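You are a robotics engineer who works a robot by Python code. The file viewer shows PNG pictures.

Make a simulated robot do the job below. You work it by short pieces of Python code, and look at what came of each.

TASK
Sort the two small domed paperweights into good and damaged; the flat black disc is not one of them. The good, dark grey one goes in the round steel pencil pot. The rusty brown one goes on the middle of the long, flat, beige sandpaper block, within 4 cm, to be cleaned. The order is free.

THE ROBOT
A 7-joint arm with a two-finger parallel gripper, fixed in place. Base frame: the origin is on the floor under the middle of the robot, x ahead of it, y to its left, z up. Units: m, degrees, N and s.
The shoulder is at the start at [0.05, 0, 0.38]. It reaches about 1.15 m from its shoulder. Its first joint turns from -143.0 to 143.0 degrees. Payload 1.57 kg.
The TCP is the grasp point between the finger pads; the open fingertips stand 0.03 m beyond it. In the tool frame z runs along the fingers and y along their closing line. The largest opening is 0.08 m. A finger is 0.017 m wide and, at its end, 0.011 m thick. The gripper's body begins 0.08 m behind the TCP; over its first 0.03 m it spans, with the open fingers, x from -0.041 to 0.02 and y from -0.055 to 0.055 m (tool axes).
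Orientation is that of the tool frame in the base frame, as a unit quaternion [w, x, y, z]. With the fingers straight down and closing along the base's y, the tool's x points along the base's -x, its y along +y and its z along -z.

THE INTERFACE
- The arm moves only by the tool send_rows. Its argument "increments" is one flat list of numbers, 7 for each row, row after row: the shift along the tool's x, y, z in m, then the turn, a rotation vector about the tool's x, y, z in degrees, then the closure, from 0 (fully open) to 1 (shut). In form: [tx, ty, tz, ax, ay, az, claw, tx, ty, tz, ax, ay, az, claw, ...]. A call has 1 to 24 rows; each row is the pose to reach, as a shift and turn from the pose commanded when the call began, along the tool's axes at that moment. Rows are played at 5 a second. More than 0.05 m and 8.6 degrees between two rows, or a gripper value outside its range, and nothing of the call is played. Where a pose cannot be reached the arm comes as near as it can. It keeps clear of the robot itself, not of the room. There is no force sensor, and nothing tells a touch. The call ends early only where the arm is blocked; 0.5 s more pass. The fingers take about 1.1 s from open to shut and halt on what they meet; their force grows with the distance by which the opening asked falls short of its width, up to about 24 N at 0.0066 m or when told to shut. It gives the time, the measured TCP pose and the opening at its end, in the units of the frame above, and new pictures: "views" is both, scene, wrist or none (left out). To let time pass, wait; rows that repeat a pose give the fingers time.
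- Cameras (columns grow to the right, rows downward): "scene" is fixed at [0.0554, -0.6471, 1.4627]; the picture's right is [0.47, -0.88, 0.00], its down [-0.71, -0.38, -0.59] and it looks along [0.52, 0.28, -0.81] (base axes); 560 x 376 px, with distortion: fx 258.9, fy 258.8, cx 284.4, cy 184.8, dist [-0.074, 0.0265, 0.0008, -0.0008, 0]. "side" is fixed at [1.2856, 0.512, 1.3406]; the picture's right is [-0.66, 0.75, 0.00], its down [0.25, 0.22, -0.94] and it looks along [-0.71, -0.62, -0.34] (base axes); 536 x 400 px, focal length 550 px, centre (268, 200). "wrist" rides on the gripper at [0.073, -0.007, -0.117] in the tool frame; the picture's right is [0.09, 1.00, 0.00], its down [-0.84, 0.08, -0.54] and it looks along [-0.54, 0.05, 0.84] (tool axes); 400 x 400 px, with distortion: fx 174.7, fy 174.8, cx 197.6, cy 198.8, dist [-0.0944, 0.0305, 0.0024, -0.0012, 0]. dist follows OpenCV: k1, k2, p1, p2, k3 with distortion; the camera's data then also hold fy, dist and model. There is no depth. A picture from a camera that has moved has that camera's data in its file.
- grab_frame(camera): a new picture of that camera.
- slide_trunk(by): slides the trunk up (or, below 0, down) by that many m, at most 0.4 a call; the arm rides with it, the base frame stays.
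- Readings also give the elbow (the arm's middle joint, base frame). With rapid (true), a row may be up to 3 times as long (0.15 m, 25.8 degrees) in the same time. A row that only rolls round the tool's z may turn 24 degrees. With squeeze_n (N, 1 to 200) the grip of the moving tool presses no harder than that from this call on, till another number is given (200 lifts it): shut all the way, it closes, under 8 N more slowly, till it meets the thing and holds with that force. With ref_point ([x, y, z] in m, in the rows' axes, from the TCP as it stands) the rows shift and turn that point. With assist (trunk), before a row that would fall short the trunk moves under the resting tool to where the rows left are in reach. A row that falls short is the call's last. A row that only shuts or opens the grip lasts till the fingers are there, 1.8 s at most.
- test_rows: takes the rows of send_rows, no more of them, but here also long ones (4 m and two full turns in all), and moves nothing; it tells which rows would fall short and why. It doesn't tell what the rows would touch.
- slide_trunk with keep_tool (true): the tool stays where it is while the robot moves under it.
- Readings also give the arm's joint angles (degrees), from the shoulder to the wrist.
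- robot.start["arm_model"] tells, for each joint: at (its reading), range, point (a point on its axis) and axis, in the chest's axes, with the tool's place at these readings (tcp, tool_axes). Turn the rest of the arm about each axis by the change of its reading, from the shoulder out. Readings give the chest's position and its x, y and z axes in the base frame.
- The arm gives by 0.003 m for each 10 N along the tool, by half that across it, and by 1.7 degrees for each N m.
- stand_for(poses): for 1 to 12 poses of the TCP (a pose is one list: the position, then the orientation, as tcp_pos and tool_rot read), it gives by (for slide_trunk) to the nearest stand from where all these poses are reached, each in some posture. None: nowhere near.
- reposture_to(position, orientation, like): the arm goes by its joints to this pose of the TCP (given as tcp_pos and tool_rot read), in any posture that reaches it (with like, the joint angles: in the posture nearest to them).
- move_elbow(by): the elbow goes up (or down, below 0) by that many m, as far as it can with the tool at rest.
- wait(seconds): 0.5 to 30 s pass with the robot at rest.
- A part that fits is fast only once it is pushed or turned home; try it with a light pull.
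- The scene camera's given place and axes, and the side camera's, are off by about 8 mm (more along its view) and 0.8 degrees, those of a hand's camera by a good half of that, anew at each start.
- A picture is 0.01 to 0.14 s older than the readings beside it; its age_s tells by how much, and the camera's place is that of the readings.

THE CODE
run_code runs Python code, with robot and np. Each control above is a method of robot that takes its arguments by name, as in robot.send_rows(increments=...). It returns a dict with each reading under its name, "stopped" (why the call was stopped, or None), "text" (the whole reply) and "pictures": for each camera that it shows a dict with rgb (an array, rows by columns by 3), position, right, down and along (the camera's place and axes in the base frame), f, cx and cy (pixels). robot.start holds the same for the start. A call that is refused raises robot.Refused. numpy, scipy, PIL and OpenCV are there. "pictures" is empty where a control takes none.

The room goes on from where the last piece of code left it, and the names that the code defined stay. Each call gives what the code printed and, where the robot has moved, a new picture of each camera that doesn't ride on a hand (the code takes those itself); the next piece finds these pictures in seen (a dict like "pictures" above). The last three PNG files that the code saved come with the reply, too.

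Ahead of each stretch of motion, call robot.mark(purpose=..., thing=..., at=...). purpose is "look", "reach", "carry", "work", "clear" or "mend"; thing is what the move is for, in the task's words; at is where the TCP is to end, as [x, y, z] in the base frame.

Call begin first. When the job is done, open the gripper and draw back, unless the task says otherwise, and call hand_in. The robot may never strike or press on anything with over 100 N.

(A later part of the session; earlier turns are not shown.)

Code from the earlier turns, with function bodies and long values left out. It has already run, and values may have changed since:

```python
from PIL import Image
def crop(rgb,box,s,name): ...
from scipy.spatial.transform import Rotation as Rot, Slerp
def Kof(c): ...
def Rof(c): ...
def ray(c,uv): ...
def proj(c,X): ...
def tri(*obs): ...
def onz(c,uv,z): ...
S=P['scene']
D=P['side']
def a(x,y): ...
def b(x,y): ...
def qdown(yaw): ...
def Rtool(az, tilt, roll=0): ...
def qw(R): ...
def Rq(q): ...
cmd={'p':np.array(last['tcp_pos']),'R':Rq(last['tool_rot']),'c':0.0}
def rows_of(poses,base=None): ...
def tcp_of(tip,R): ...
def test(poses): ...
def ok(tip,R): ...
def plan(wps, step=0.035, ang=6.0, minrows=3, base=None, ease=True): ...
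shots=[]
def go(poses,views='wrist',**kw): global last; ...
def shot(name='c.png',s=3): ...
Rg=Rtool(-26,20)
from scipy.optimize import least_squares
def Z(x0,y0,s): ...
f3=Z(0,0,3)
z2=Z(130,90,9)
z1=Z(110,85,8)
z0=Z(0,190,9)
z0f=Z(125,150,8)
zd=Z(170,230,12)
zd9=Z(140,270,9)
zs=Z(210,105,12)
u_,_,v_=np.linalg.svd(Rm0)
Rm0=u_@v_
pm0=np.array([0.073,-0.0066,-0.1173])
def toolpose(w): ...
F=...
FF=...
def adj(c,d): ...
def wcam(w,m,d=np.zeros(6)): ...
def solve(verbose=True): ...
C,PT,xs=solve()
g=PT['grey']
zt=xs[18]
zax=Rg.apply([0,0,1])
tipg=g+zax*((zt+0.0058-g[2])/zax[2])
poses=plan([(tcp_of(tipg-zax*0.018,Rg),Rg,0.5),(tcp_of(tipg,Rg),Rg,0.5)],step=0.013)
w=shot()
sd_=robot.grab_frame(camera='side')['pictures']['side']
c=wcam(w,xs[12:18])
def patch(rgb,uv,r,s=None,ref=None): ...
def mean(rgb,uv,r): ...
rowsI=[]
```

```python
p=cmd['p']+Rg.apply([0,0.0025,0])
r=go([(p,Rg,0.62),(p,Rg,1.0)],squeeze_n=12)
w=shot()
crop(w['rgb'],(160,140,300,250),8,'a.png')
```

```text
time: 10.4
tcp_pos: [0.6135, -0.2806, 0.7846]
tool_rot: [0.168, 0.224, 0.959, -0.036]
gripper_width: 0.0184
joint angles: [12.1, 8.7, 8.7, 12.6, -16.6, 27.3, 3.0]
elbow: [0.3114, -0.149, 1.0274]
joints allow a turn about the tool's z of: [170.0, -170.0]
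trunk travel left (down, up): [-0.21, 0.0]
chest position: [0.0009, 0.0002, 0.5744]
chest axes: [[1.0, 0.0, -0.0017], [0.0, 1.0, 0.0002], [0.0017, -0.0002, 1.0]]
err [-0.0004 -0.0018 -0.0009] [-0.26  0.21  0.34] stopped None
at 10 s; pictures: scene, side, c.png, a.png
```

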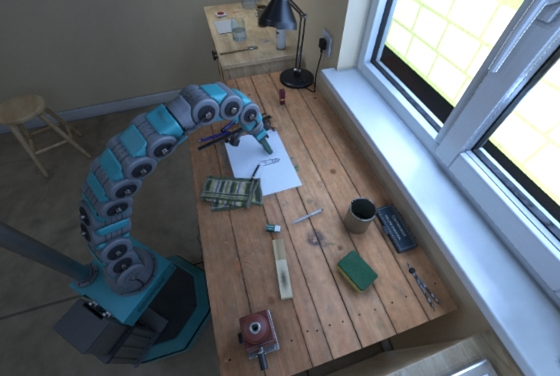

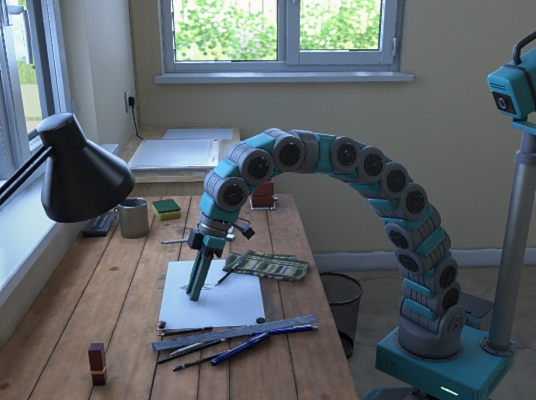

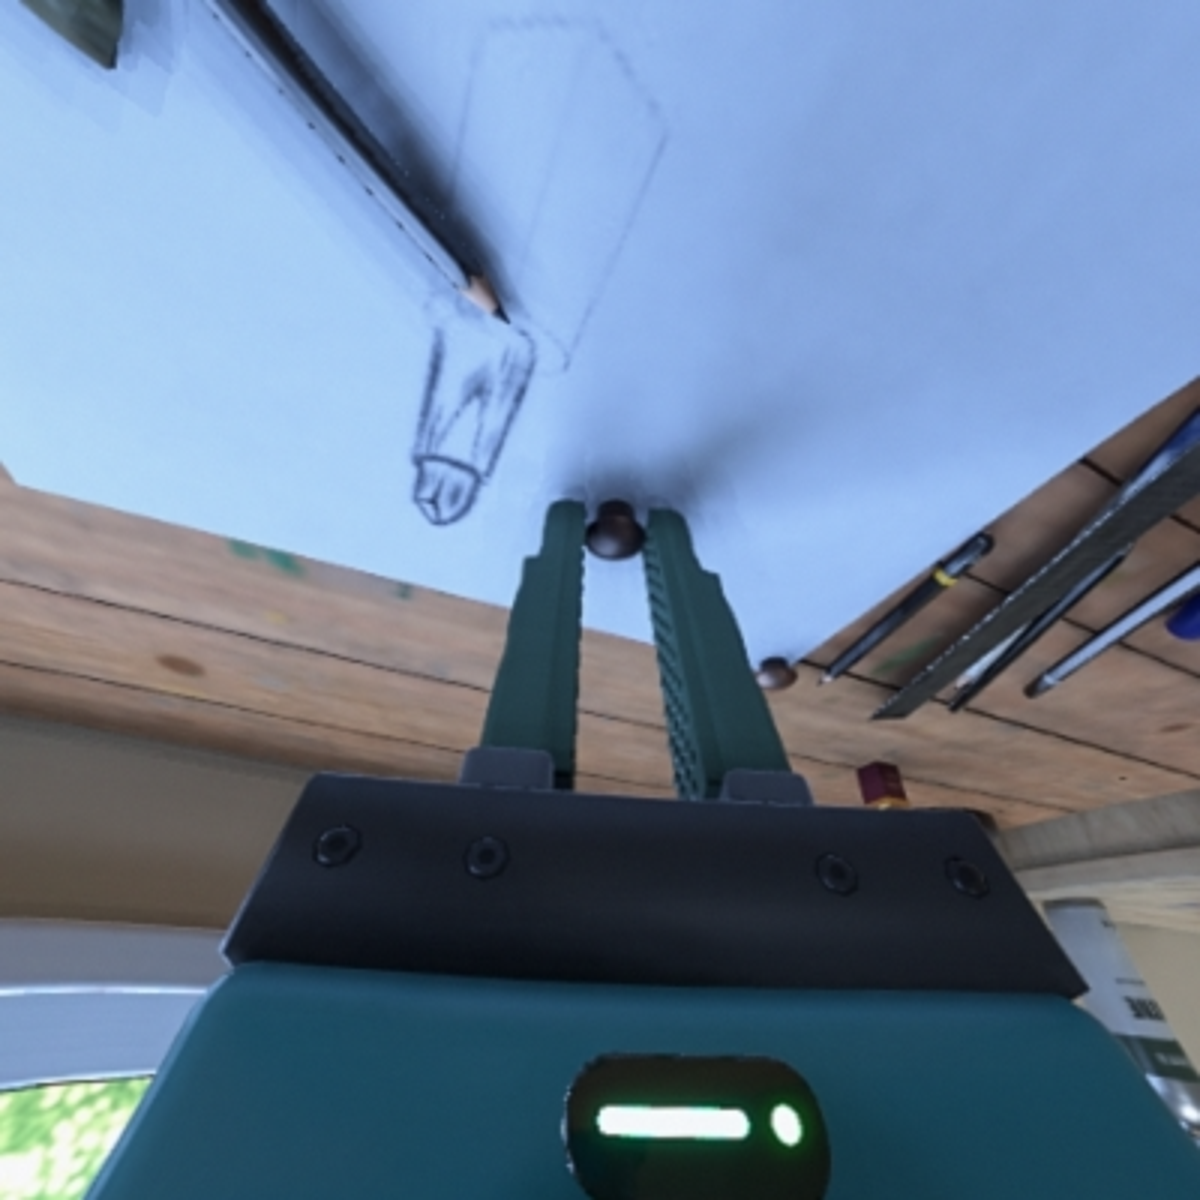

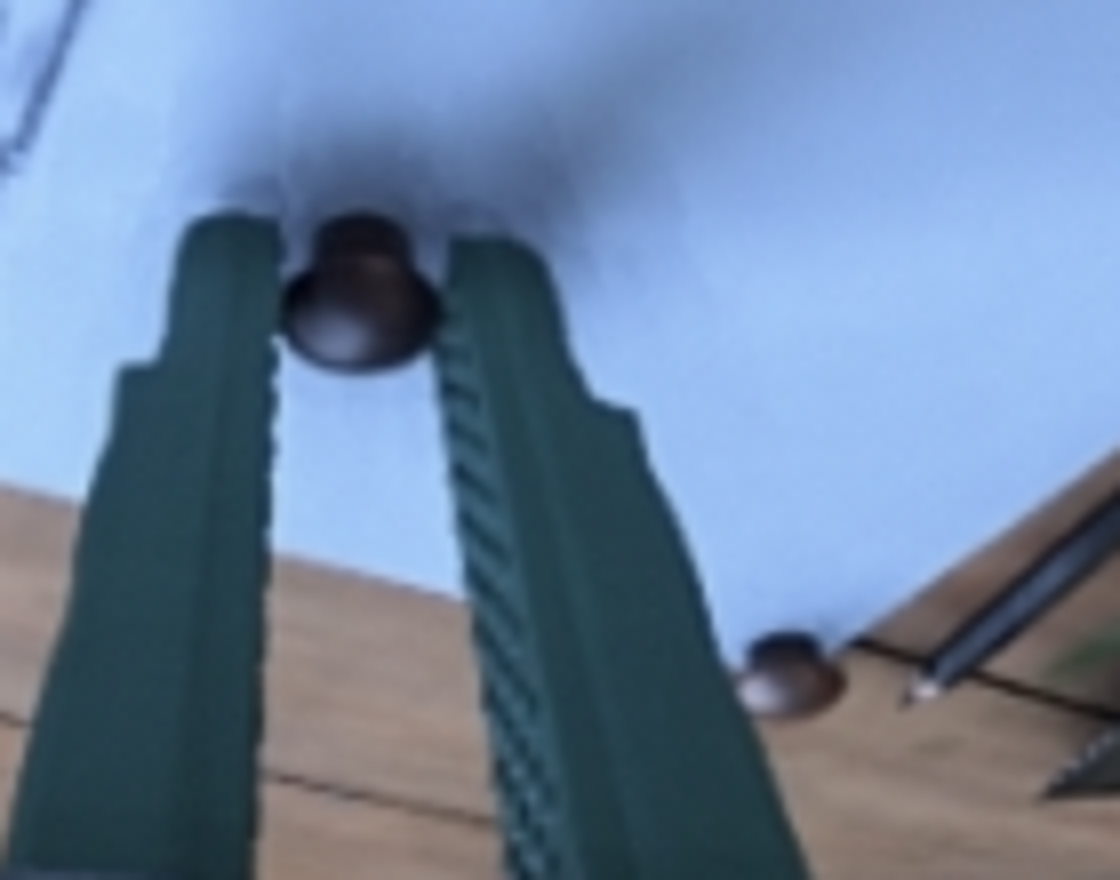

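```python
pot=PT['pot'].copy()
azp=np.degrees(np.arctan2(pot[1],pot[0]-0.05)); up=np.array([np.cos(np.radians(azp)),np.sin(np.radians(azp)),0])
for dz,dr in [(-0.025,0.008),(0,-0.012),(0.025,-0.025),(0.03,-0.06)]:
    for t in np.arange(30,46,1.0):
        if ok(pot+up*dr+[0,0,dz],Rtool(azp,t))[0]: break
    print(dz,dr,t)
Rp=Rtool(azp,39)
Ra=Rtool(-27,21); Rb=Rtool(-42,30)
wps=[(tcp_of([0.618,-0.287,0.795],Ra),Ra,1.0),(tcp_of([0.555,-0.44,0.86],Rb),Rb,1.0),(tcp_of(pot-up*0.055+[0,0,0.035],Rp),Rp,1.0)]
poses=plan(wps,step=0.03)
print(len(poses),test(poses)['text'])
```

```text
-0.025 0.008 35.0
0 -0.012 35.0
0.025 -0.025 36.0
0.03 -0.06 32.0
18 every row is in reach
at 10 s; pictures: scene, side
```

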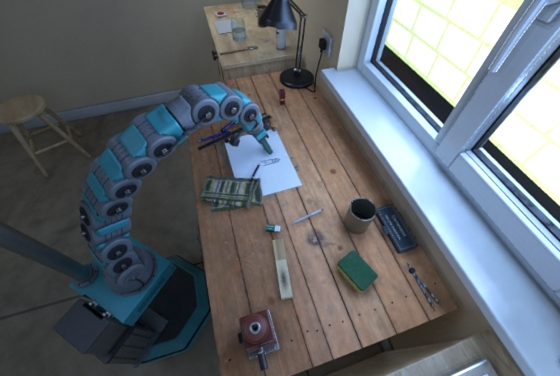

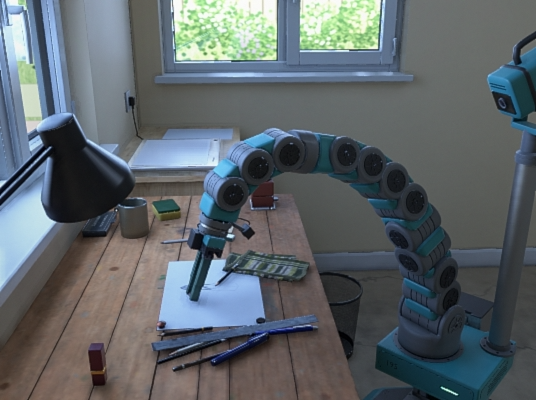

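```python
Rp=Rtool(azp,37)
wps[-1]=(tcp_of(pot-up*0.045+[0,0,0.033],Rp),Rp,1.0)
poses=plan(wps,step=0.03)
robot.mark(purpose='carry',thing='good dark grey paperweight',at=[float(v) for v in tcp_of(pot+up*0.008-[0,0,0.025],Rp)])
go(poses); w=shot()
crop(w['rgb'],(130,110,280,240),8,'a.png')
sd_=robot.grab_frame(camera='side')['pictures']['side']; crop(sd_['rgb'],(100,160,190,250),11,'b.png')
```

```text
time: 15.2
tcp_pos: [0.4529, -0.6192, 0.8969]
tool_rot: [0.278, 0.453, 0.834, -0.15]
gripper_width: 0.0184
joint angles: [34.0, 16.3, 11.1, -2.0, -15.1, 32.8, -6.4]
elbow: [0.2784, -0.3003, 0.9822]
joints allow a turn about the tool's z of: [180.0, -170.0]
trunk travel left (down, up): [-0.21, 0.0]
chest position: [0.0005, -0.0009, 0.5746]
chest axes: [[1.0, -0.0001, -0.0012], [0.0001, 1.0, 0.0015], [0.0012, -0.0015, 1.0]]
err [0.0009 0.0003 0.0006] [-0.1   0.18  0.03] stopped None
at 15 s; pictures: scene, side, c.png, a.png, b.png
```

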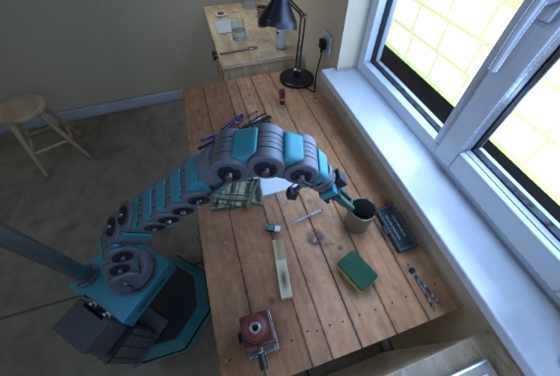

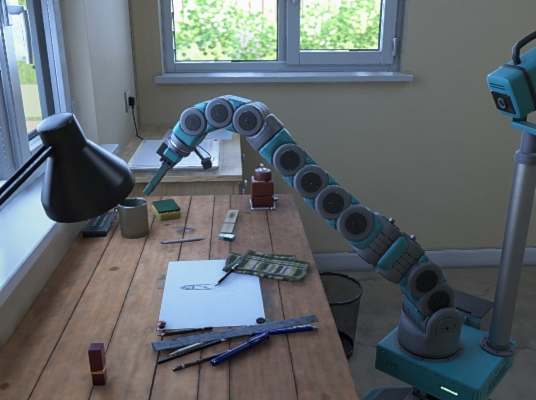

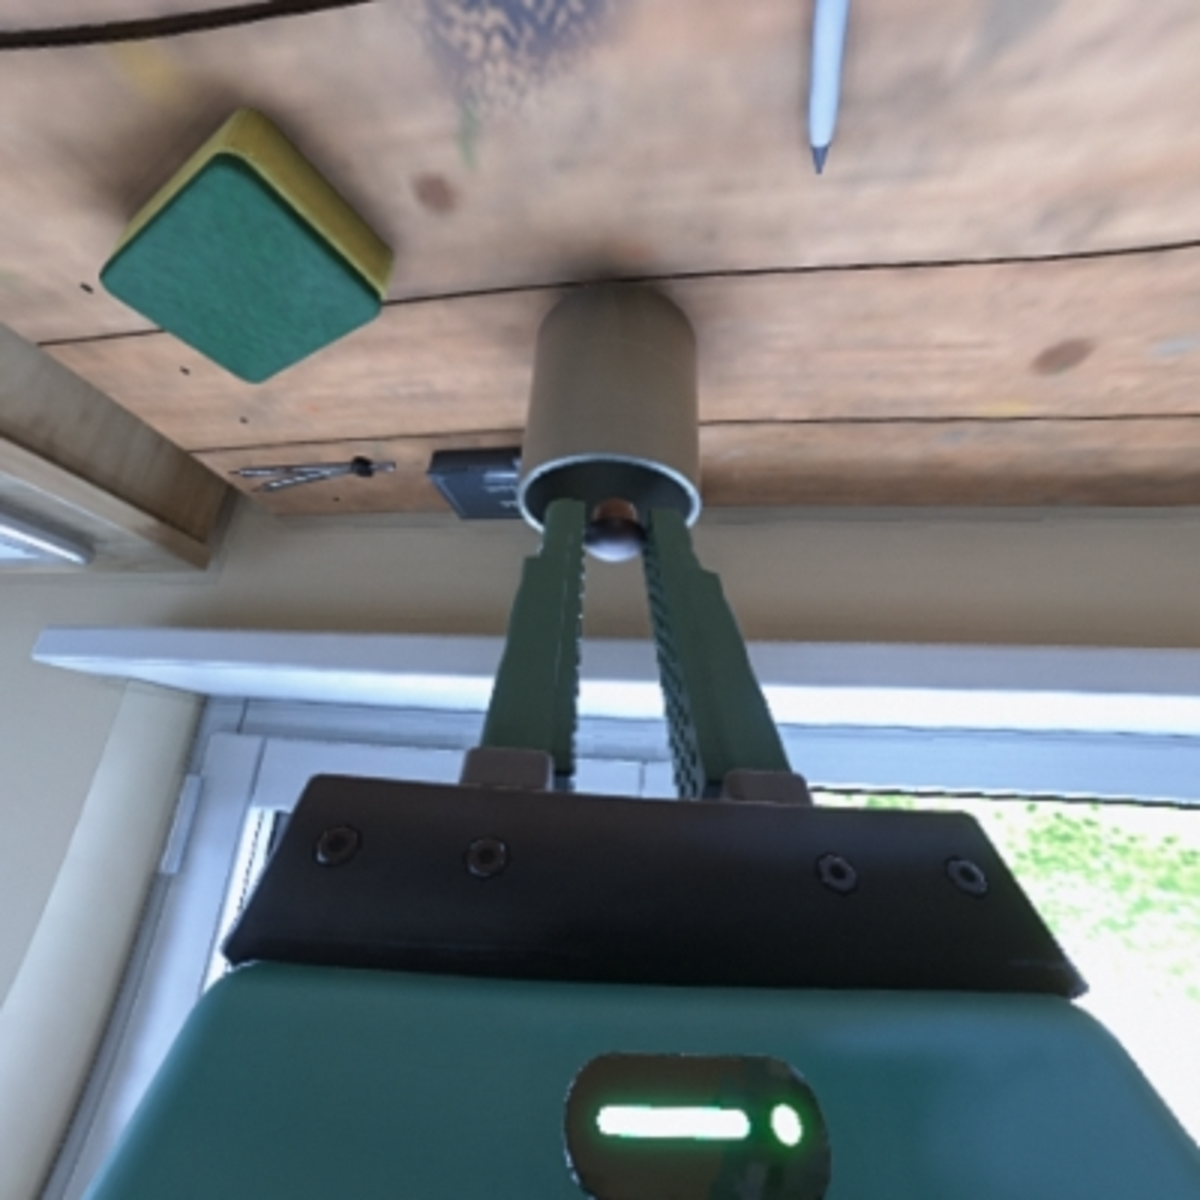

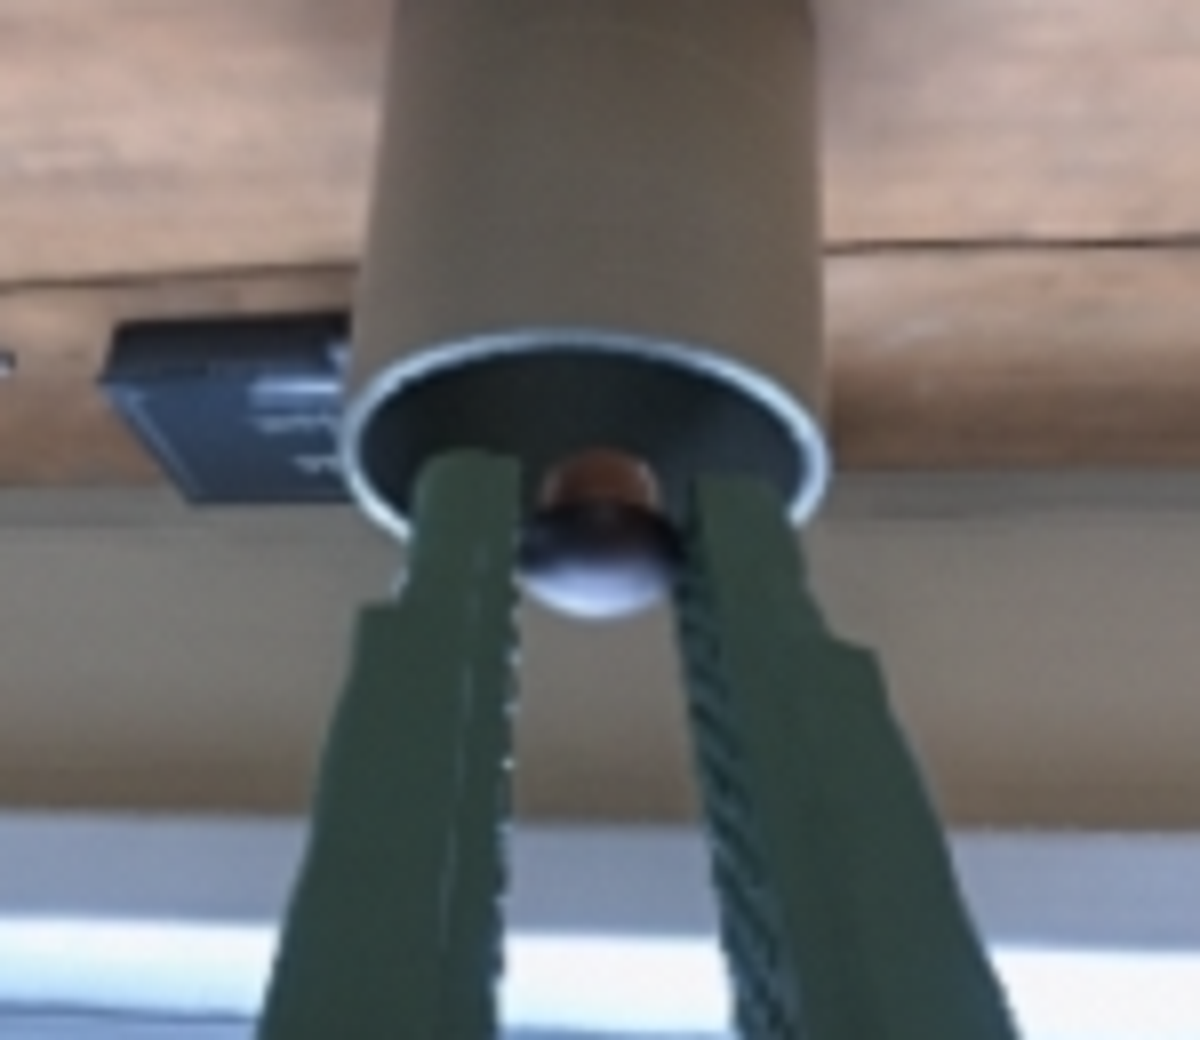

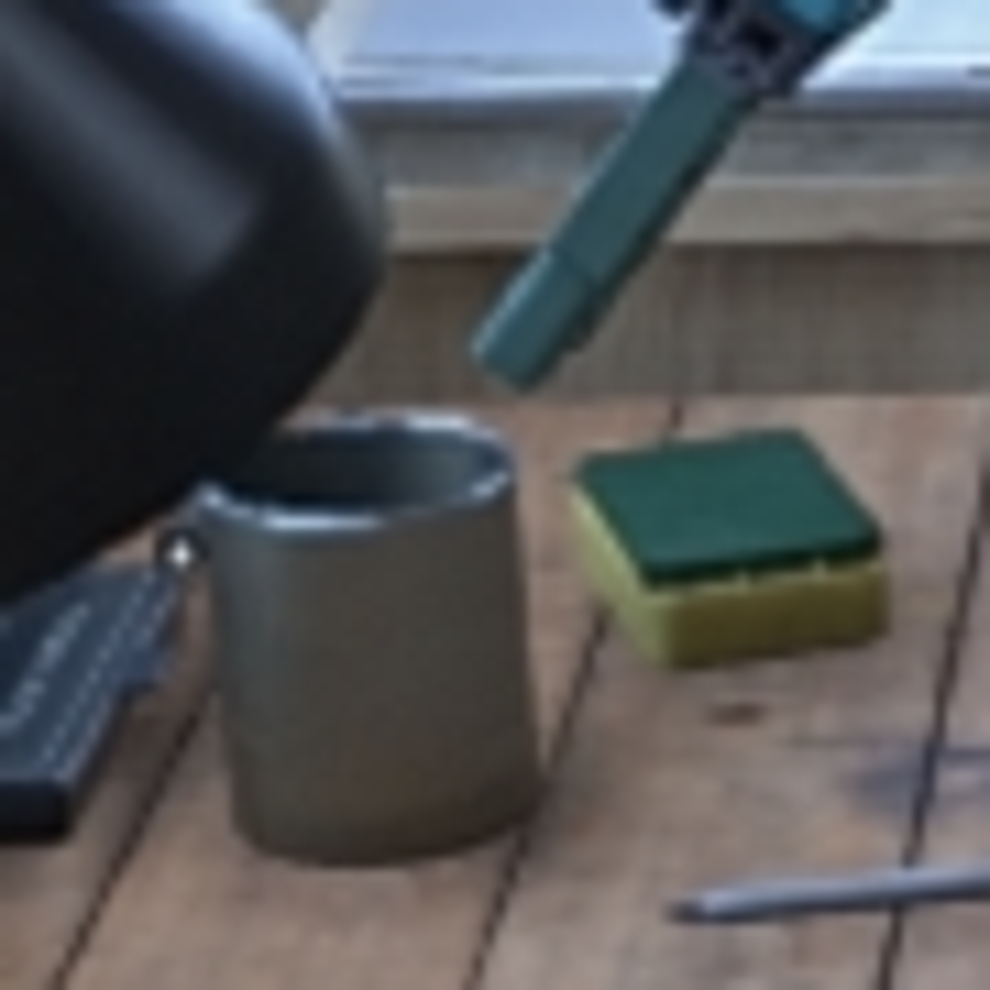

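```python
np.set_printoptions(linewidth=250)
fr=[robot.grab_frame(camera='side')['pictures']['side']['rgb'].astype(float) for _ in range(8)]
Dm=np.mean(fr,0)
def show(rgb,x0,y0,x1,y1):
    for y in range(y0,y1): print(y,' '.join('%3d,%3d,%3d |'%tuple(rgb[y,x]) for x in range(x0,x1)))
print('side corner');show(Dm,155,319,168,330)
print('side paper');show(D['rgb'],186,290,199,301)
def nn(rgb,x,y,r,S=400):
    return np.array(Image.fromarray(np.clip(rgb[y-r:y+r,x-r:x+r],0,255).astype(np.uint8)).resize((S,S),Image.NEAREST))
top=np.hstack([nn(D['rgb'],192,295,9),nn(shots[4]['rgb'],205,177,16),nn(shots[5]['rgb'],205,177,16)])
bot=np.hstack([nn(Dm,161,324,9),nn(shots[4]['rgb'],258,224,11),nn(shots[1]['rgb'],206,207,9)])
Image.fromarray(np.vstack([top,bot])).save('a.png')
```

```text
side corner
319 146,131,124 | 145,131,127 | 139,127,133 | 129,129,151 | 169,188,222 | 160,191,231 | 151,185,229 | 151,186,231 | 153,188,233 | 154,190,234 | 153,189,233 | 154,191,235 | 155,193,236 |
320 140,125,118 | 140,125,122 | 132,120,128 | 137,136,158 | 168,181,214 | 156,178,215 | 138,163,203 | 139,164,206 | 145,172,214 | 155,184,227 | 156,189,233 | 155,191,236 | 153,190,235 |
321 140,124,118 | 142,125,123 | 129,114,122 | 129,120,140 | 118,118,144 |  95,101,129 |  96,105,135 | 116,127,158 | 117,131,163 | 116,134,170 | 136,161,202 | 153,184,230 | 149,184,231 |
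322 140,124,118 | 140,121,119 | 117, 95,103 | 135,113,129 | 142,124,143 | 125,112,131 |  83, 74, 92 |  73, 68, 87 |  82, 82,103 |  96,101,128 |  91,107,143 | 138,166,210 | 147,181,229 |
323 135,118,113 | 130,108,108 | 157,129,135 | 181,149,160 | 163,132,144 | 126,101,112 |  76, 56, 66 |  55, 41, 50 |  52, 43, 55 |  49, 48, 68 |  53, 65, 98 | 129,154,198 | 147,180,229 |
324 135,118,113 | 135,112,112 | 171,140,146 | 183,148,156 | 154,120,128 | 108, 79, 86 |  68, 45, 50 |  56, 38, 44 |  51, 39, 48 |  48, 47, 66 |  66, 80,112 | 140,166,211 | 136,168,219 |
325 131,114,110 | 129,109,111 | 132,106,116 | 137,109,121 | 110, 83, 93 |  75, 51, 58 |  57, 37, 42 |  54, 39, 45 |  36, 28, 39 |  50, 54, 75 | 108,126,161 | 130,158,204 | 126,158,210 |
326 125,111,109 | 116,101,111 | 121,108,128 |  95, 83,105 |  55, 42, 58 |  35, 20, 31 |  30, 17, 25 |  28, 19, 29 |  15, 13, 29 |  38, 48, 74 | 104,125,163 | 115,144,191 | 120,152,203 |
327 125,112,113 | 108,100,114 | 138,139,168 | 103,108,141 |  41, 43, 69 |  11,  9, 27 |  11,  8, 23 |  14, 14, 30 |  22, 29, 51 |  50, 66, 97 | 102,126,165 | 114,142,188 | 125,155,204 |
328 129,117,119 | 106,102,119 | 148,157,189 | 131,147,185 |  77, 92,125 |  46, 56, 83 |  39, 47, 71 |  47, 56, 81 |  72, 85,113 |  97,115,148 | 116,137,175 | 123,146,187 | 127,152,194 |
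329 134,123,123 | 100, 96,109 | 153,162,189 | 143,159,192 | 119,135,166 | 115,127,155 | 105,116,141 |  96,107,132 |  87,100,127 |  83, 96,124 |  78, 92,121 |  76, 89,119 |  76, 89,119 |
side paper
290 172,208,245 | 170,206,243 | 171,206,241 | 173,208,242 | 177,211,246 | 173,206,243 | 171,205,244 | 171,206,246 | 172,208,247 | 172,208,245 | 171,206,241 | 170,205,240 | 170,206,241 |
291 170,207,242 | 171,208,242 | 175,211,243 | 177,210,241 | 180,211,241 | 172,202,234 | 160,189,225 | 159,188,225 | 163,193,230 | 174,207,241 | 176,210,243 | 172,208,242 | 170,207,241 |
292 162,201,236 | 168,205,239 | 168,201,234 | 115,143,175 |  80,103,134 |  85,106,137 | 111,130,163 | 128,146,180 | 126,146,179 | 132,156,189 | 158,187,220 | 170,205,239 | 165,202,237 |
293 164,202,239 | 167,203,239 | 111,141,176 |  74, 97,131 |  81, 97,130 |  66, 79,110 |  53, 63, 92 |  57, 66, 94 |  63, 72,100 |  69, 84,113 |  89,113,144 | 169,202,236 | 166,204,240 |
294 164,202,240 | 156,190,228 |  83,109,148 |  93,112,149 | 100,112,147 |  67, 76,105 |  35, 41, 66 |  26, 29, 53 |  25, 30, 54 |  24, 36, 64 |  73, 97,130 | 163,195,233 | 163,200,240 |
295 159,197,237 | 160,194,235 | 118,146,187 |  99,118,157 |  87,100,133 |  61, 69, 96 |  35, 39, 63 |  28, 31, 54 |  25, 32, 57 |  55, 71,103 | 134,161,200 | 154,188,232 | 150,187,232 |
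296 154,192,234 | 161,196,240 | 154,185,228 | 101,124,164 |  46, 61, 94 |  33, 42, 68 |  28, 33, 56 |  22, 26, 50 |  30, 39, 68 |  82,101,138 | 140,169,215 | 144,178,227 | 142,178,227 |
297 155,193,237 | 156,192,238 | 156,189,235 | 114,140,183 |  37, 54, 88 |  11, 21, 48 |  18, 24, 49 |  14, 20, 46 |  21, 33, 64 |  77, 99,139 | 135,165,213 | 137,172,223 | 143,178,229 |
298 154,192,236 | 150,187,234 | 147,181,230 | 122,150,196 |  41, 61, 99 |   0, 13, 43 |   6, 16, 44 |   3, 14, 43 |  18, 34, 68 |  79,104,146 | 133,164,213 | 130,165,216 | 140,175,227 |
299 156,194,239 | 153,190,237 | 153,188,237 | 138,169,217 |  81,106,150 |  43, 64,102 |  37, 56, 91 |  37, 57, 93 |  61, 85,124 | 110,138,184 | 131,164,215 | 131,167,219 | 135,171,223 |
300 154,192,237 | 154,191,238 | 154,190,239 | 147,181,230 | 145,177,225 | 133,162,209 | 122,150,195 | 120,149,194 | 133,163,210 | 129,161,211 | 133,167,219 | 133,168,221 | 135,170,223 |
at 15 s; pictures: a.png
```

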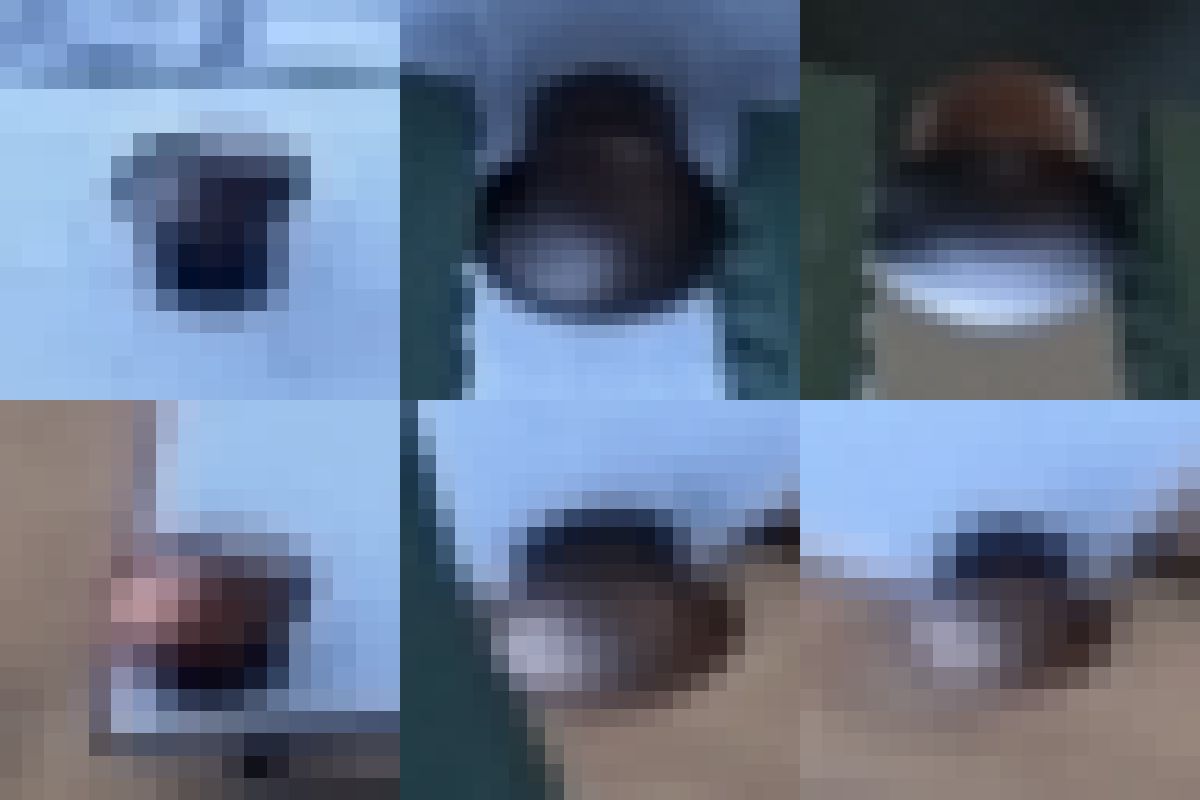

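```python
z5=Z(130,110,8); zd5=Z(100,160,11); z4=Z(160,140,8); z3=Z(140,120,9)
F['knot'][1][5]=f3(1062,356); F['knot2'][1][5]=f3(435,193); F['stump'][1][5]=f3(819,173)
F['knot'][1][3]=f3(187,663); F['knot'][1][4]=f3(180,665)
F['paperc'][1][3]=f3(29,485); F['paperc'][1][4]=f3(15,484)
F['drawY'][1][3]=z3(72,432); F['drawtip'][1][3]=z3(92,496); F['drawL'][1][3]=z3(22,304);F['drawR'][1][3]=z3(212,362)
F['ptip'][1][3]=f3(523,326);F['ptip'][1][4]=f3(510,323)
F['grey'][1][3]=z3(607,532)
F['rust'][1][4]=z4(792,682); F['pentip'][1][4]=z4(903,708); F['groove'][1][4]=z4(853,641); F['rulerC'][1][4]=z4(1038,798);F['penend'][1][4]=f3(987,540)
F['groove2'][1][4]=f3(1082,459)
FF+=[('D',5,-1,1,0.007,zd5(470,355),1),('D',5,1,1,0.007,zd5(524,395),1)]
C,PT,xs=solve()
rimW=[z5(*p) for p in [(348,440),(372,402),(420,369),(480,347),(570,338),(660,350),(740,378),(795,420),(821,465),(800,515),(365,495),(400,532)]]
rimD=[zd5(*p) for p in [(205,495),(270,518),(340,522),(420,512),(490,485),(508,460),(470,430),(410,420),(340,420)]]
rimS=[a(*p) for p in [(856,640),(866,605),(905,591),(955,606),(981,652),(965,690),(925,700),(880,680)]]
def rres(x):
    r=[]
    th=np.linspace(0,2*np.pi,1500); circ=np.c_[x[0]+x[3]*np.cos(th),x[1]+x[3]*np.sin(th),np.full_like(th,x[2])]
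    for k,pts in((5,rimW),('D',rimD),('S',rimS)):
        q=proj(C[k],circ)
        r+=[np.min(np.linalg.norm(q-np.array(p),axis=1)) for p in pts]
    return np.array(r)
s=least_squares(rres,[0.486,-0.672,0.839,0.036],x_scale=0.001,diff_step=1e-4); print(s.x.round(4),rres(s.x).round(1))
rim=s.x
# finger outline in tool frame from wrist picture (plane x=+0.008)
c=C[5]
for uv in [(418,480),(400,598),(360,608),(330,720),(260,1030),(785,500),(830,635),(875,650),(925,780),(1020,1030)]:
    o,v=ray(c,z5(*uv)); o=c['tR'].inv().apply(o-c['tp']); v=c['tR'].inv().apply(v); print((o+v*(0.008-o[0])/v[0]).round(4))
```

```text
res drawL D [-1.6  0.2]
  res stump S [ 0.8 -0.9]
  fing 2 1 -1 [0.2 0.1]
  fing 2 1 1 [-0.1 -0.4]
  fing 2 -1 1 [0.1 0.1]
  fing 0 1 -1 [-0.1  0.1]
  fing 0 1 1 [-0.3  0. ]
  fing 0 -1 1 [0.4 0.6]
  fing D -1 -1 [0.4 0.4]
  fing D 1 -1 [0.4 0.3]
  fing D -1 1 [-0.   0.1]
  fing D 1 1 [-0.1 -0.1]
  fing D -1 1 [ 0.3 -0.1]
  fing D 1 1 [ 0.3 -0. ]
S [ 0.003   0.0033 -0.0008] [-0.5   0.18 -0.39] D [-0.0015 -0.002  -0.0054] [-0.13  0.14 -0.06] M [-0.0018 -0.0057 -0.0003] [ 0.25 -0.79 -0.16]
table 0.7514 0.001 fing [ 0.0009 -0.     -0.0005]
paperc [ 0.5404 -0.4633  0.7515] [0.0008 0.0012 0.0011]
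knot [ 0.6459 -0.5328  0.7509] [0.0011 0.0012 0.0011]
knot2 [ 0.3899 -0.6561  0.7514] [0.001  0.0013 0.0011]
ptip [ 0.5546 -0.2857  0.7554] [0.0008 0.0007 0.0014]
drawtip [ 0.607  -0.3404  0.7514] [0.0009 0.0008 0.0011]
drawY [ 0.5977 -0.3366  0.7514] [0.0009 0.0008 0.0011]
drawL [ 0.5817 -0.3316  0.7516] [0.0009 0.0008 0.0011]
drawR [ 0.5943 -0.3177  0.7516] [0.0009 0.0007 0.0011]
drawc [ 0.5346 -0.2436  0.7515] [0.0008 0.0006 0.0011]
drawd [ 0.5713 -0.2796  0.7514] [0.0009 0.0007 0.0011]
drawe [ 0.5111 -0.2675  0.7515] [0.0008 0.0006 0.0011]
green [ 0.6332 -0.3758  0.7514] [0.0012 0.0011 0.0011]
band [ 0.4817 -0.3016  0.7641] [0.0008 0.0008 0.0015]
clothc [ 0.4939 -0.3251  0.7585] [0.0008 0.0011 0.0016]
disc [ 0.5918 -0.1169  0.7557] [0.001  0.0008 0.0013]
rust [ 0.7323 -0.2471  0.7596] [0.0013 0.0008 0.0012]
grey [ 0.62   -0.2849  0.7625] [0.001  0.0007 0.0012]
groove [ 0.7361 -0.2363  0.7514] [0.0013 0.0009 0.0011]
groove2 [ 0.644  -0.1498  0.7514] [0.0009 0.0007 0.0011]
pentip [ 0.7567 -0.2284  0.7543] [0.0013 0.0009 0.0012]
penend [ 0.6702 -0.1709  0.7533] [0.0011 0.0008 0.0011]
rulerA [ 0.5029 -0.0539  0.7524] [0.0009 0.0007 0.0013]
rulerB [ 0.5128 -0.0351  0.7497] [0.001  0.001  0.0015]
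rulerC [ 0.7864 -0.2065  0.7631] [0.0014 0.001  0.0013]
blueend [ 0.7493 -0.0868  0.7572] [0.0014 0.0011 0.0013]
blk3 [ 0.2036 -0.5957  0.7579] [0.0018 0.0019 0.0024]
blk4 [ 0.1864 -0.5709  0.7586] [0.0018 0.0019 0.0024]
pot [ 0.4868 -0.6724  0.8398] [0.0017 0.0019 0.0017]
stump [ 0.4869 -0.5634  0.7558] [0.0012 0.0011 0.0017]
stump2 [ 0.3922 -0.4972  0.7543] [0.0017 0.0018 0.0018]
[ 0.4885 -0.6717  0.8398  0.0364] [0.1 0.4 0.2 0.3 0.4 0.2 0.1 0.1 0.5 0.1 0.2 0.5 0.2 0.2 0.  0.  0.1 0.2 0.1 0.2 0.3 0.7 0.4 0.7 0.2 0.1 0.4 0.1 0.6]
[ 0.008  -0.0209  0.0219]
[ 0.008  -0.0204 -0.0045]
[ 0.008  -0.0238 -0.007 ]
[ 0.008  -0.024  -0.0253]
[ 0.008  -0.0238 -0.0587]
[0.008  0.0199 0.0255]
[ 0.008   0.02   -0.0045]
[ 0.008   0.0239 -0.0066]
[ 0.008   0.024  -0.0269]
[ 0.008   0.0243 -0.0543]
at 15 s; pictures: none, as the robot has not moved
```

```python
def fingerpts(width):
    pts=[]
    for z in np.arange(-0.07,0.0301,0.002):
        th=0.0112 if z>-0.003 else 0.015
        for x in (-0.0085,0,0.0085):
            for sy in(-1,1):
                for y in (width/2,width/2+th): pts.append([x,sy*y,z])
    return np.array(pts)
def potclear(tip,R,width):
    X=tcp_of(tip,R)+R.apply(fingerpts(width))
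    rr=np.hypot(X[:,0]-rim[0],X[:,1]-rim[1]); dz=np.maximum(X[:,2]-(rim[2]+0.001),0)
    return (np.hypot(np.maximum(np.abs(rr-rim[3])-0.0014,0),dz)).min()
pc=rim[:3]
Rq36=Rtool(azp,36)
for d in (0.02,0.025,0.028,0.03,0.035):
    best=max((potclear(pc+up*dr-[0,0,d],Rq36,0.0255),dr) for dr in np.arange(0,0.025,0.0005))
    print(d,np.round(best,4),ok(pc+up*best[1]-[0,0,d],Rq36)[0])
```

```text
0.02 [0.004  0.0125] False
0.025 [0.0031 0.014 ] False
0.028 [0.0025 0.015 ] False
0.03 [0.0021 0.0155] True
0.035 [0.0012 0.017 ] True
at 15 s; pictures: scene, side
```

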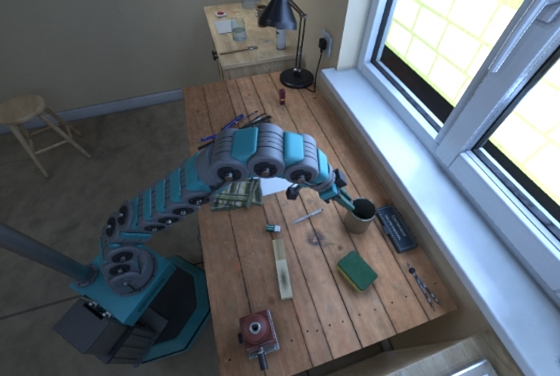

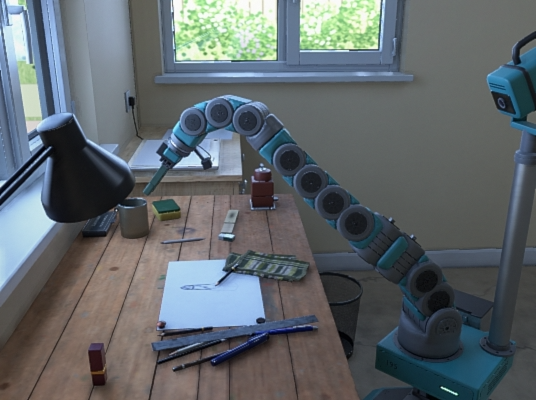

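```python
Ri=Rtool(azp,37.5)
d=0.023
best=max((potclear(pc+up*dr-[0,0,d],Ri,0.0235),dr) for dr in np.arange(0,0.025,0.0005)); print(best)
tip_in=pc+up*best[1]-[0,0,d]
via=tip_in-Ri.apply([0,0,0.045])+up*0.002
poses=plan([(tcp_of(via,Ri),Ri,1.0),(tcp_of(tip_in,Ri),Ri,1.0)],step=0.015)
cl=[potclear(p+R.apply([0,0,0.03]),R,0.0184) for p,R,c in poses]; print(np.round(cl,4))
if min(cl)>0.004:
    go(poses); w=shot()
    crop(w['rgb'],(130,110,280,240),8,'a.png')
    sd_=robot.grab_frame(camera='side')['pictures']['side']; crop(sd_['rgb'],(100,160,190,250),11,'b.png')
    c=wcam(w,xs[12:18]); print('clear when open',potclear(c['tp']+c['tR'].apply([0,0,0.03]),c['tR'],0.0235))
```

```text
(np.float64(0.003994532215520255), np.float64(0.014))
[0.0253 0.019  0.0113 0.0106 0.0105 0.007  0.0059]
time: 17.0
tcp_pos: [0.4848, -0.6691, 0.8413]
tool_rot: [0.281, 0.453, 0.832, -0.153]
gripper_width: 0.0184
joint angles: [50.1, 19.0, 3.7, -1.6, -3.7, 30.5, -2.0]
elbow: [0.2861, -0.3508, 0.9423]
joints allow a turn about the tool's z of: [170.0, -170.0]
trunk travel left (down, up): [-0.21, 0.0]
chest position: [0.0007, -0.0014, 0.5763]
chest axes: [[1.0, -0.0001, -0.0014], [0.0001, 1.0, 0.002], [0.0014, -0.002, 1.0]]
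err [-0.0014 -0.001   0.0007] [0.07 0.18 0.09] stopped None
clear when open 0.0027462655271105955
at 17 s; pictures: scene, side, c.png, a.png, b.png
```

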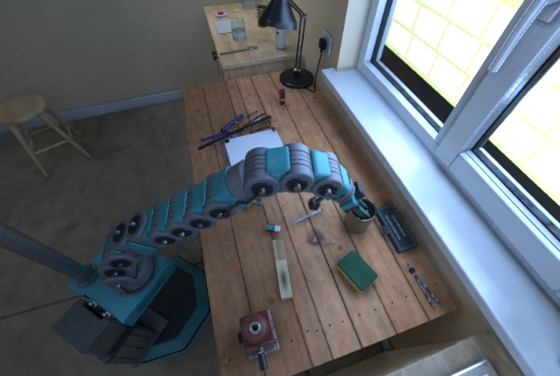

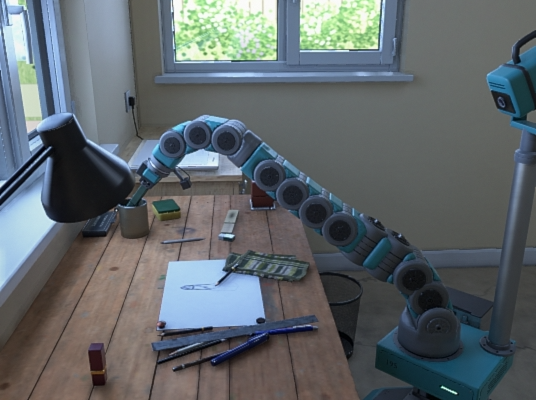

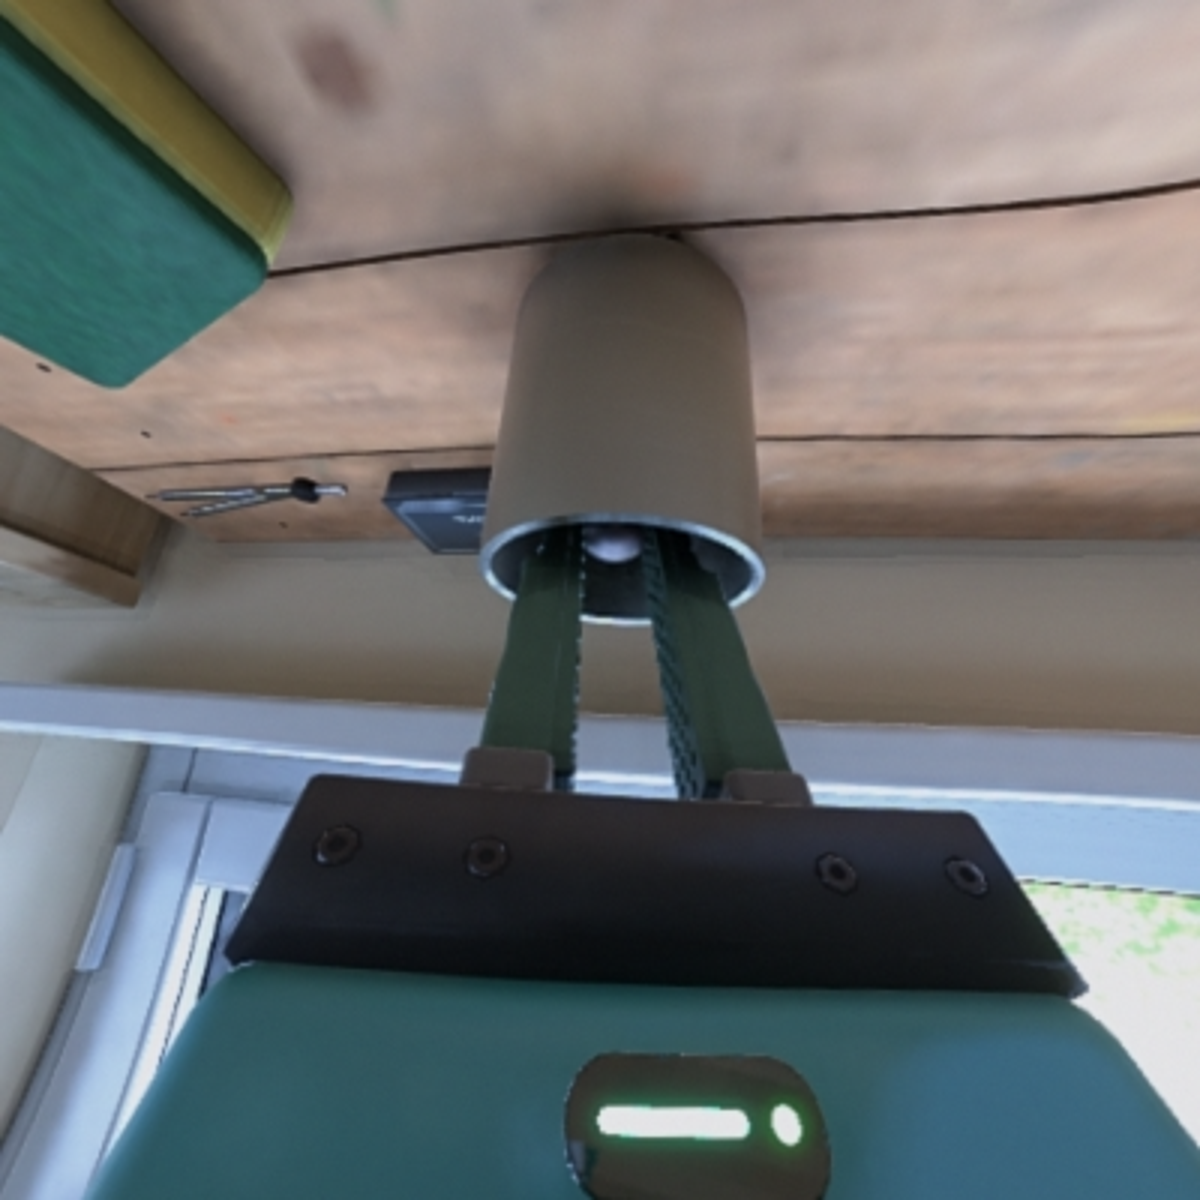

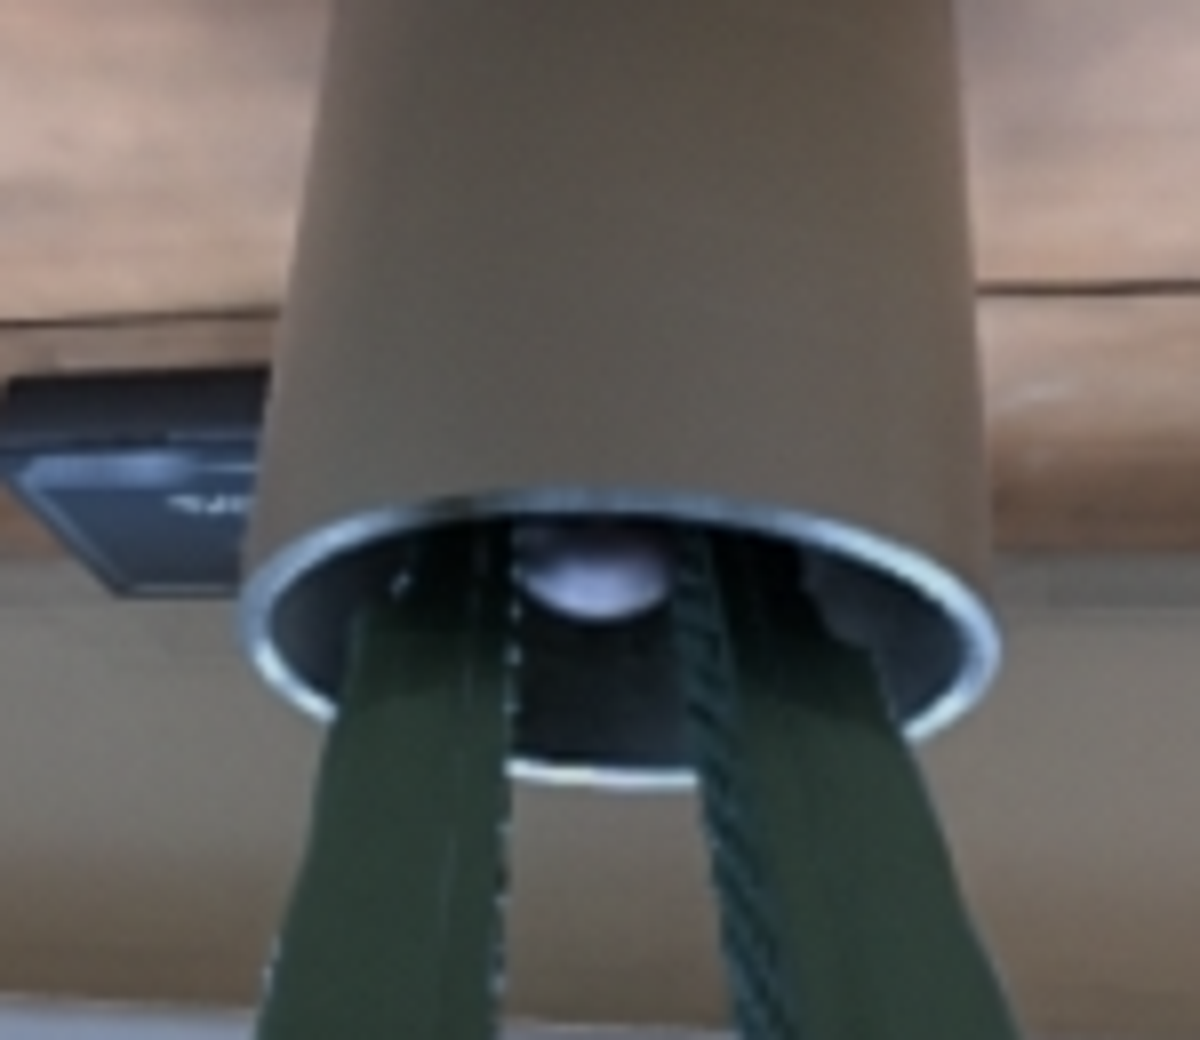

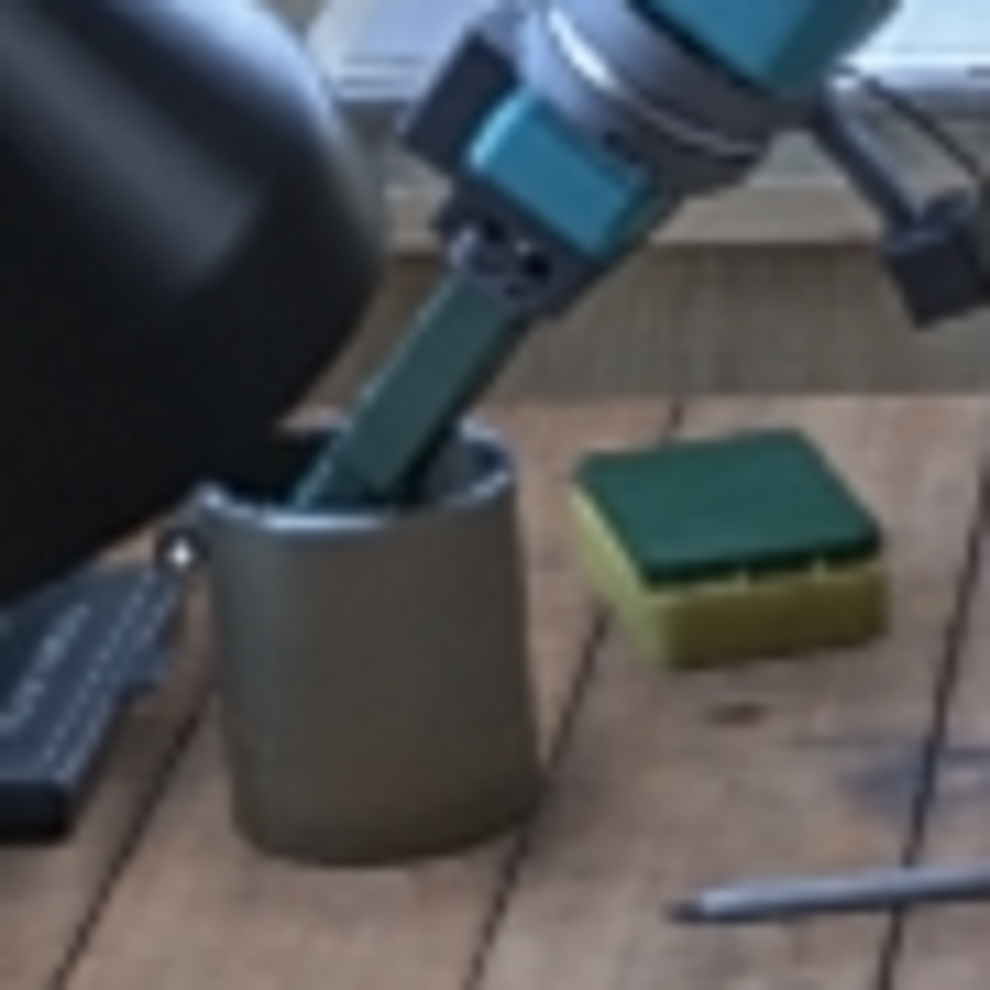

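```python
robot.mark(purpose='clear',thing='good dark grey paperweight',at=[float(v) for v in tcp_of(pc-up*0.04+[0,0,0.03],Ri)])
go([(cmd['p'],cmd['R'],0.705)]); w=shot()
crop(w['rgb'],(130,110,280,240),8,'a.png')
```

```text
time: 17.5
tcp_pos: [0.4844, -0.6689, 0.8396]
tool_rot: [0.281, 0.453, 0.832, -0.154]
gripper_width: 0.0231
joint angles: [50.1, 18.9, 3.7, -1.4, -3.8, 30.4, -2.0]
elbow: [0.2875, -0.3487, 0.9442]
joints allow a turn about the tool's z of: [170.0, -170.0]
trunk travel left (down, up): [-0.21, 0.0]
chest position: [0.0007, -0.0013, 0.5763]
chest axes: [[1.0, 0.0, -0.0013], [0.0, 1.0, 0.0019], [0.0013, -0.0019, 1.0]]
err [-0.0018 -0.0008 -0.001 ] [0.16 0.12 0.06] stopped None
at 18 s; pictures: scene, side, c.png, a.png
```

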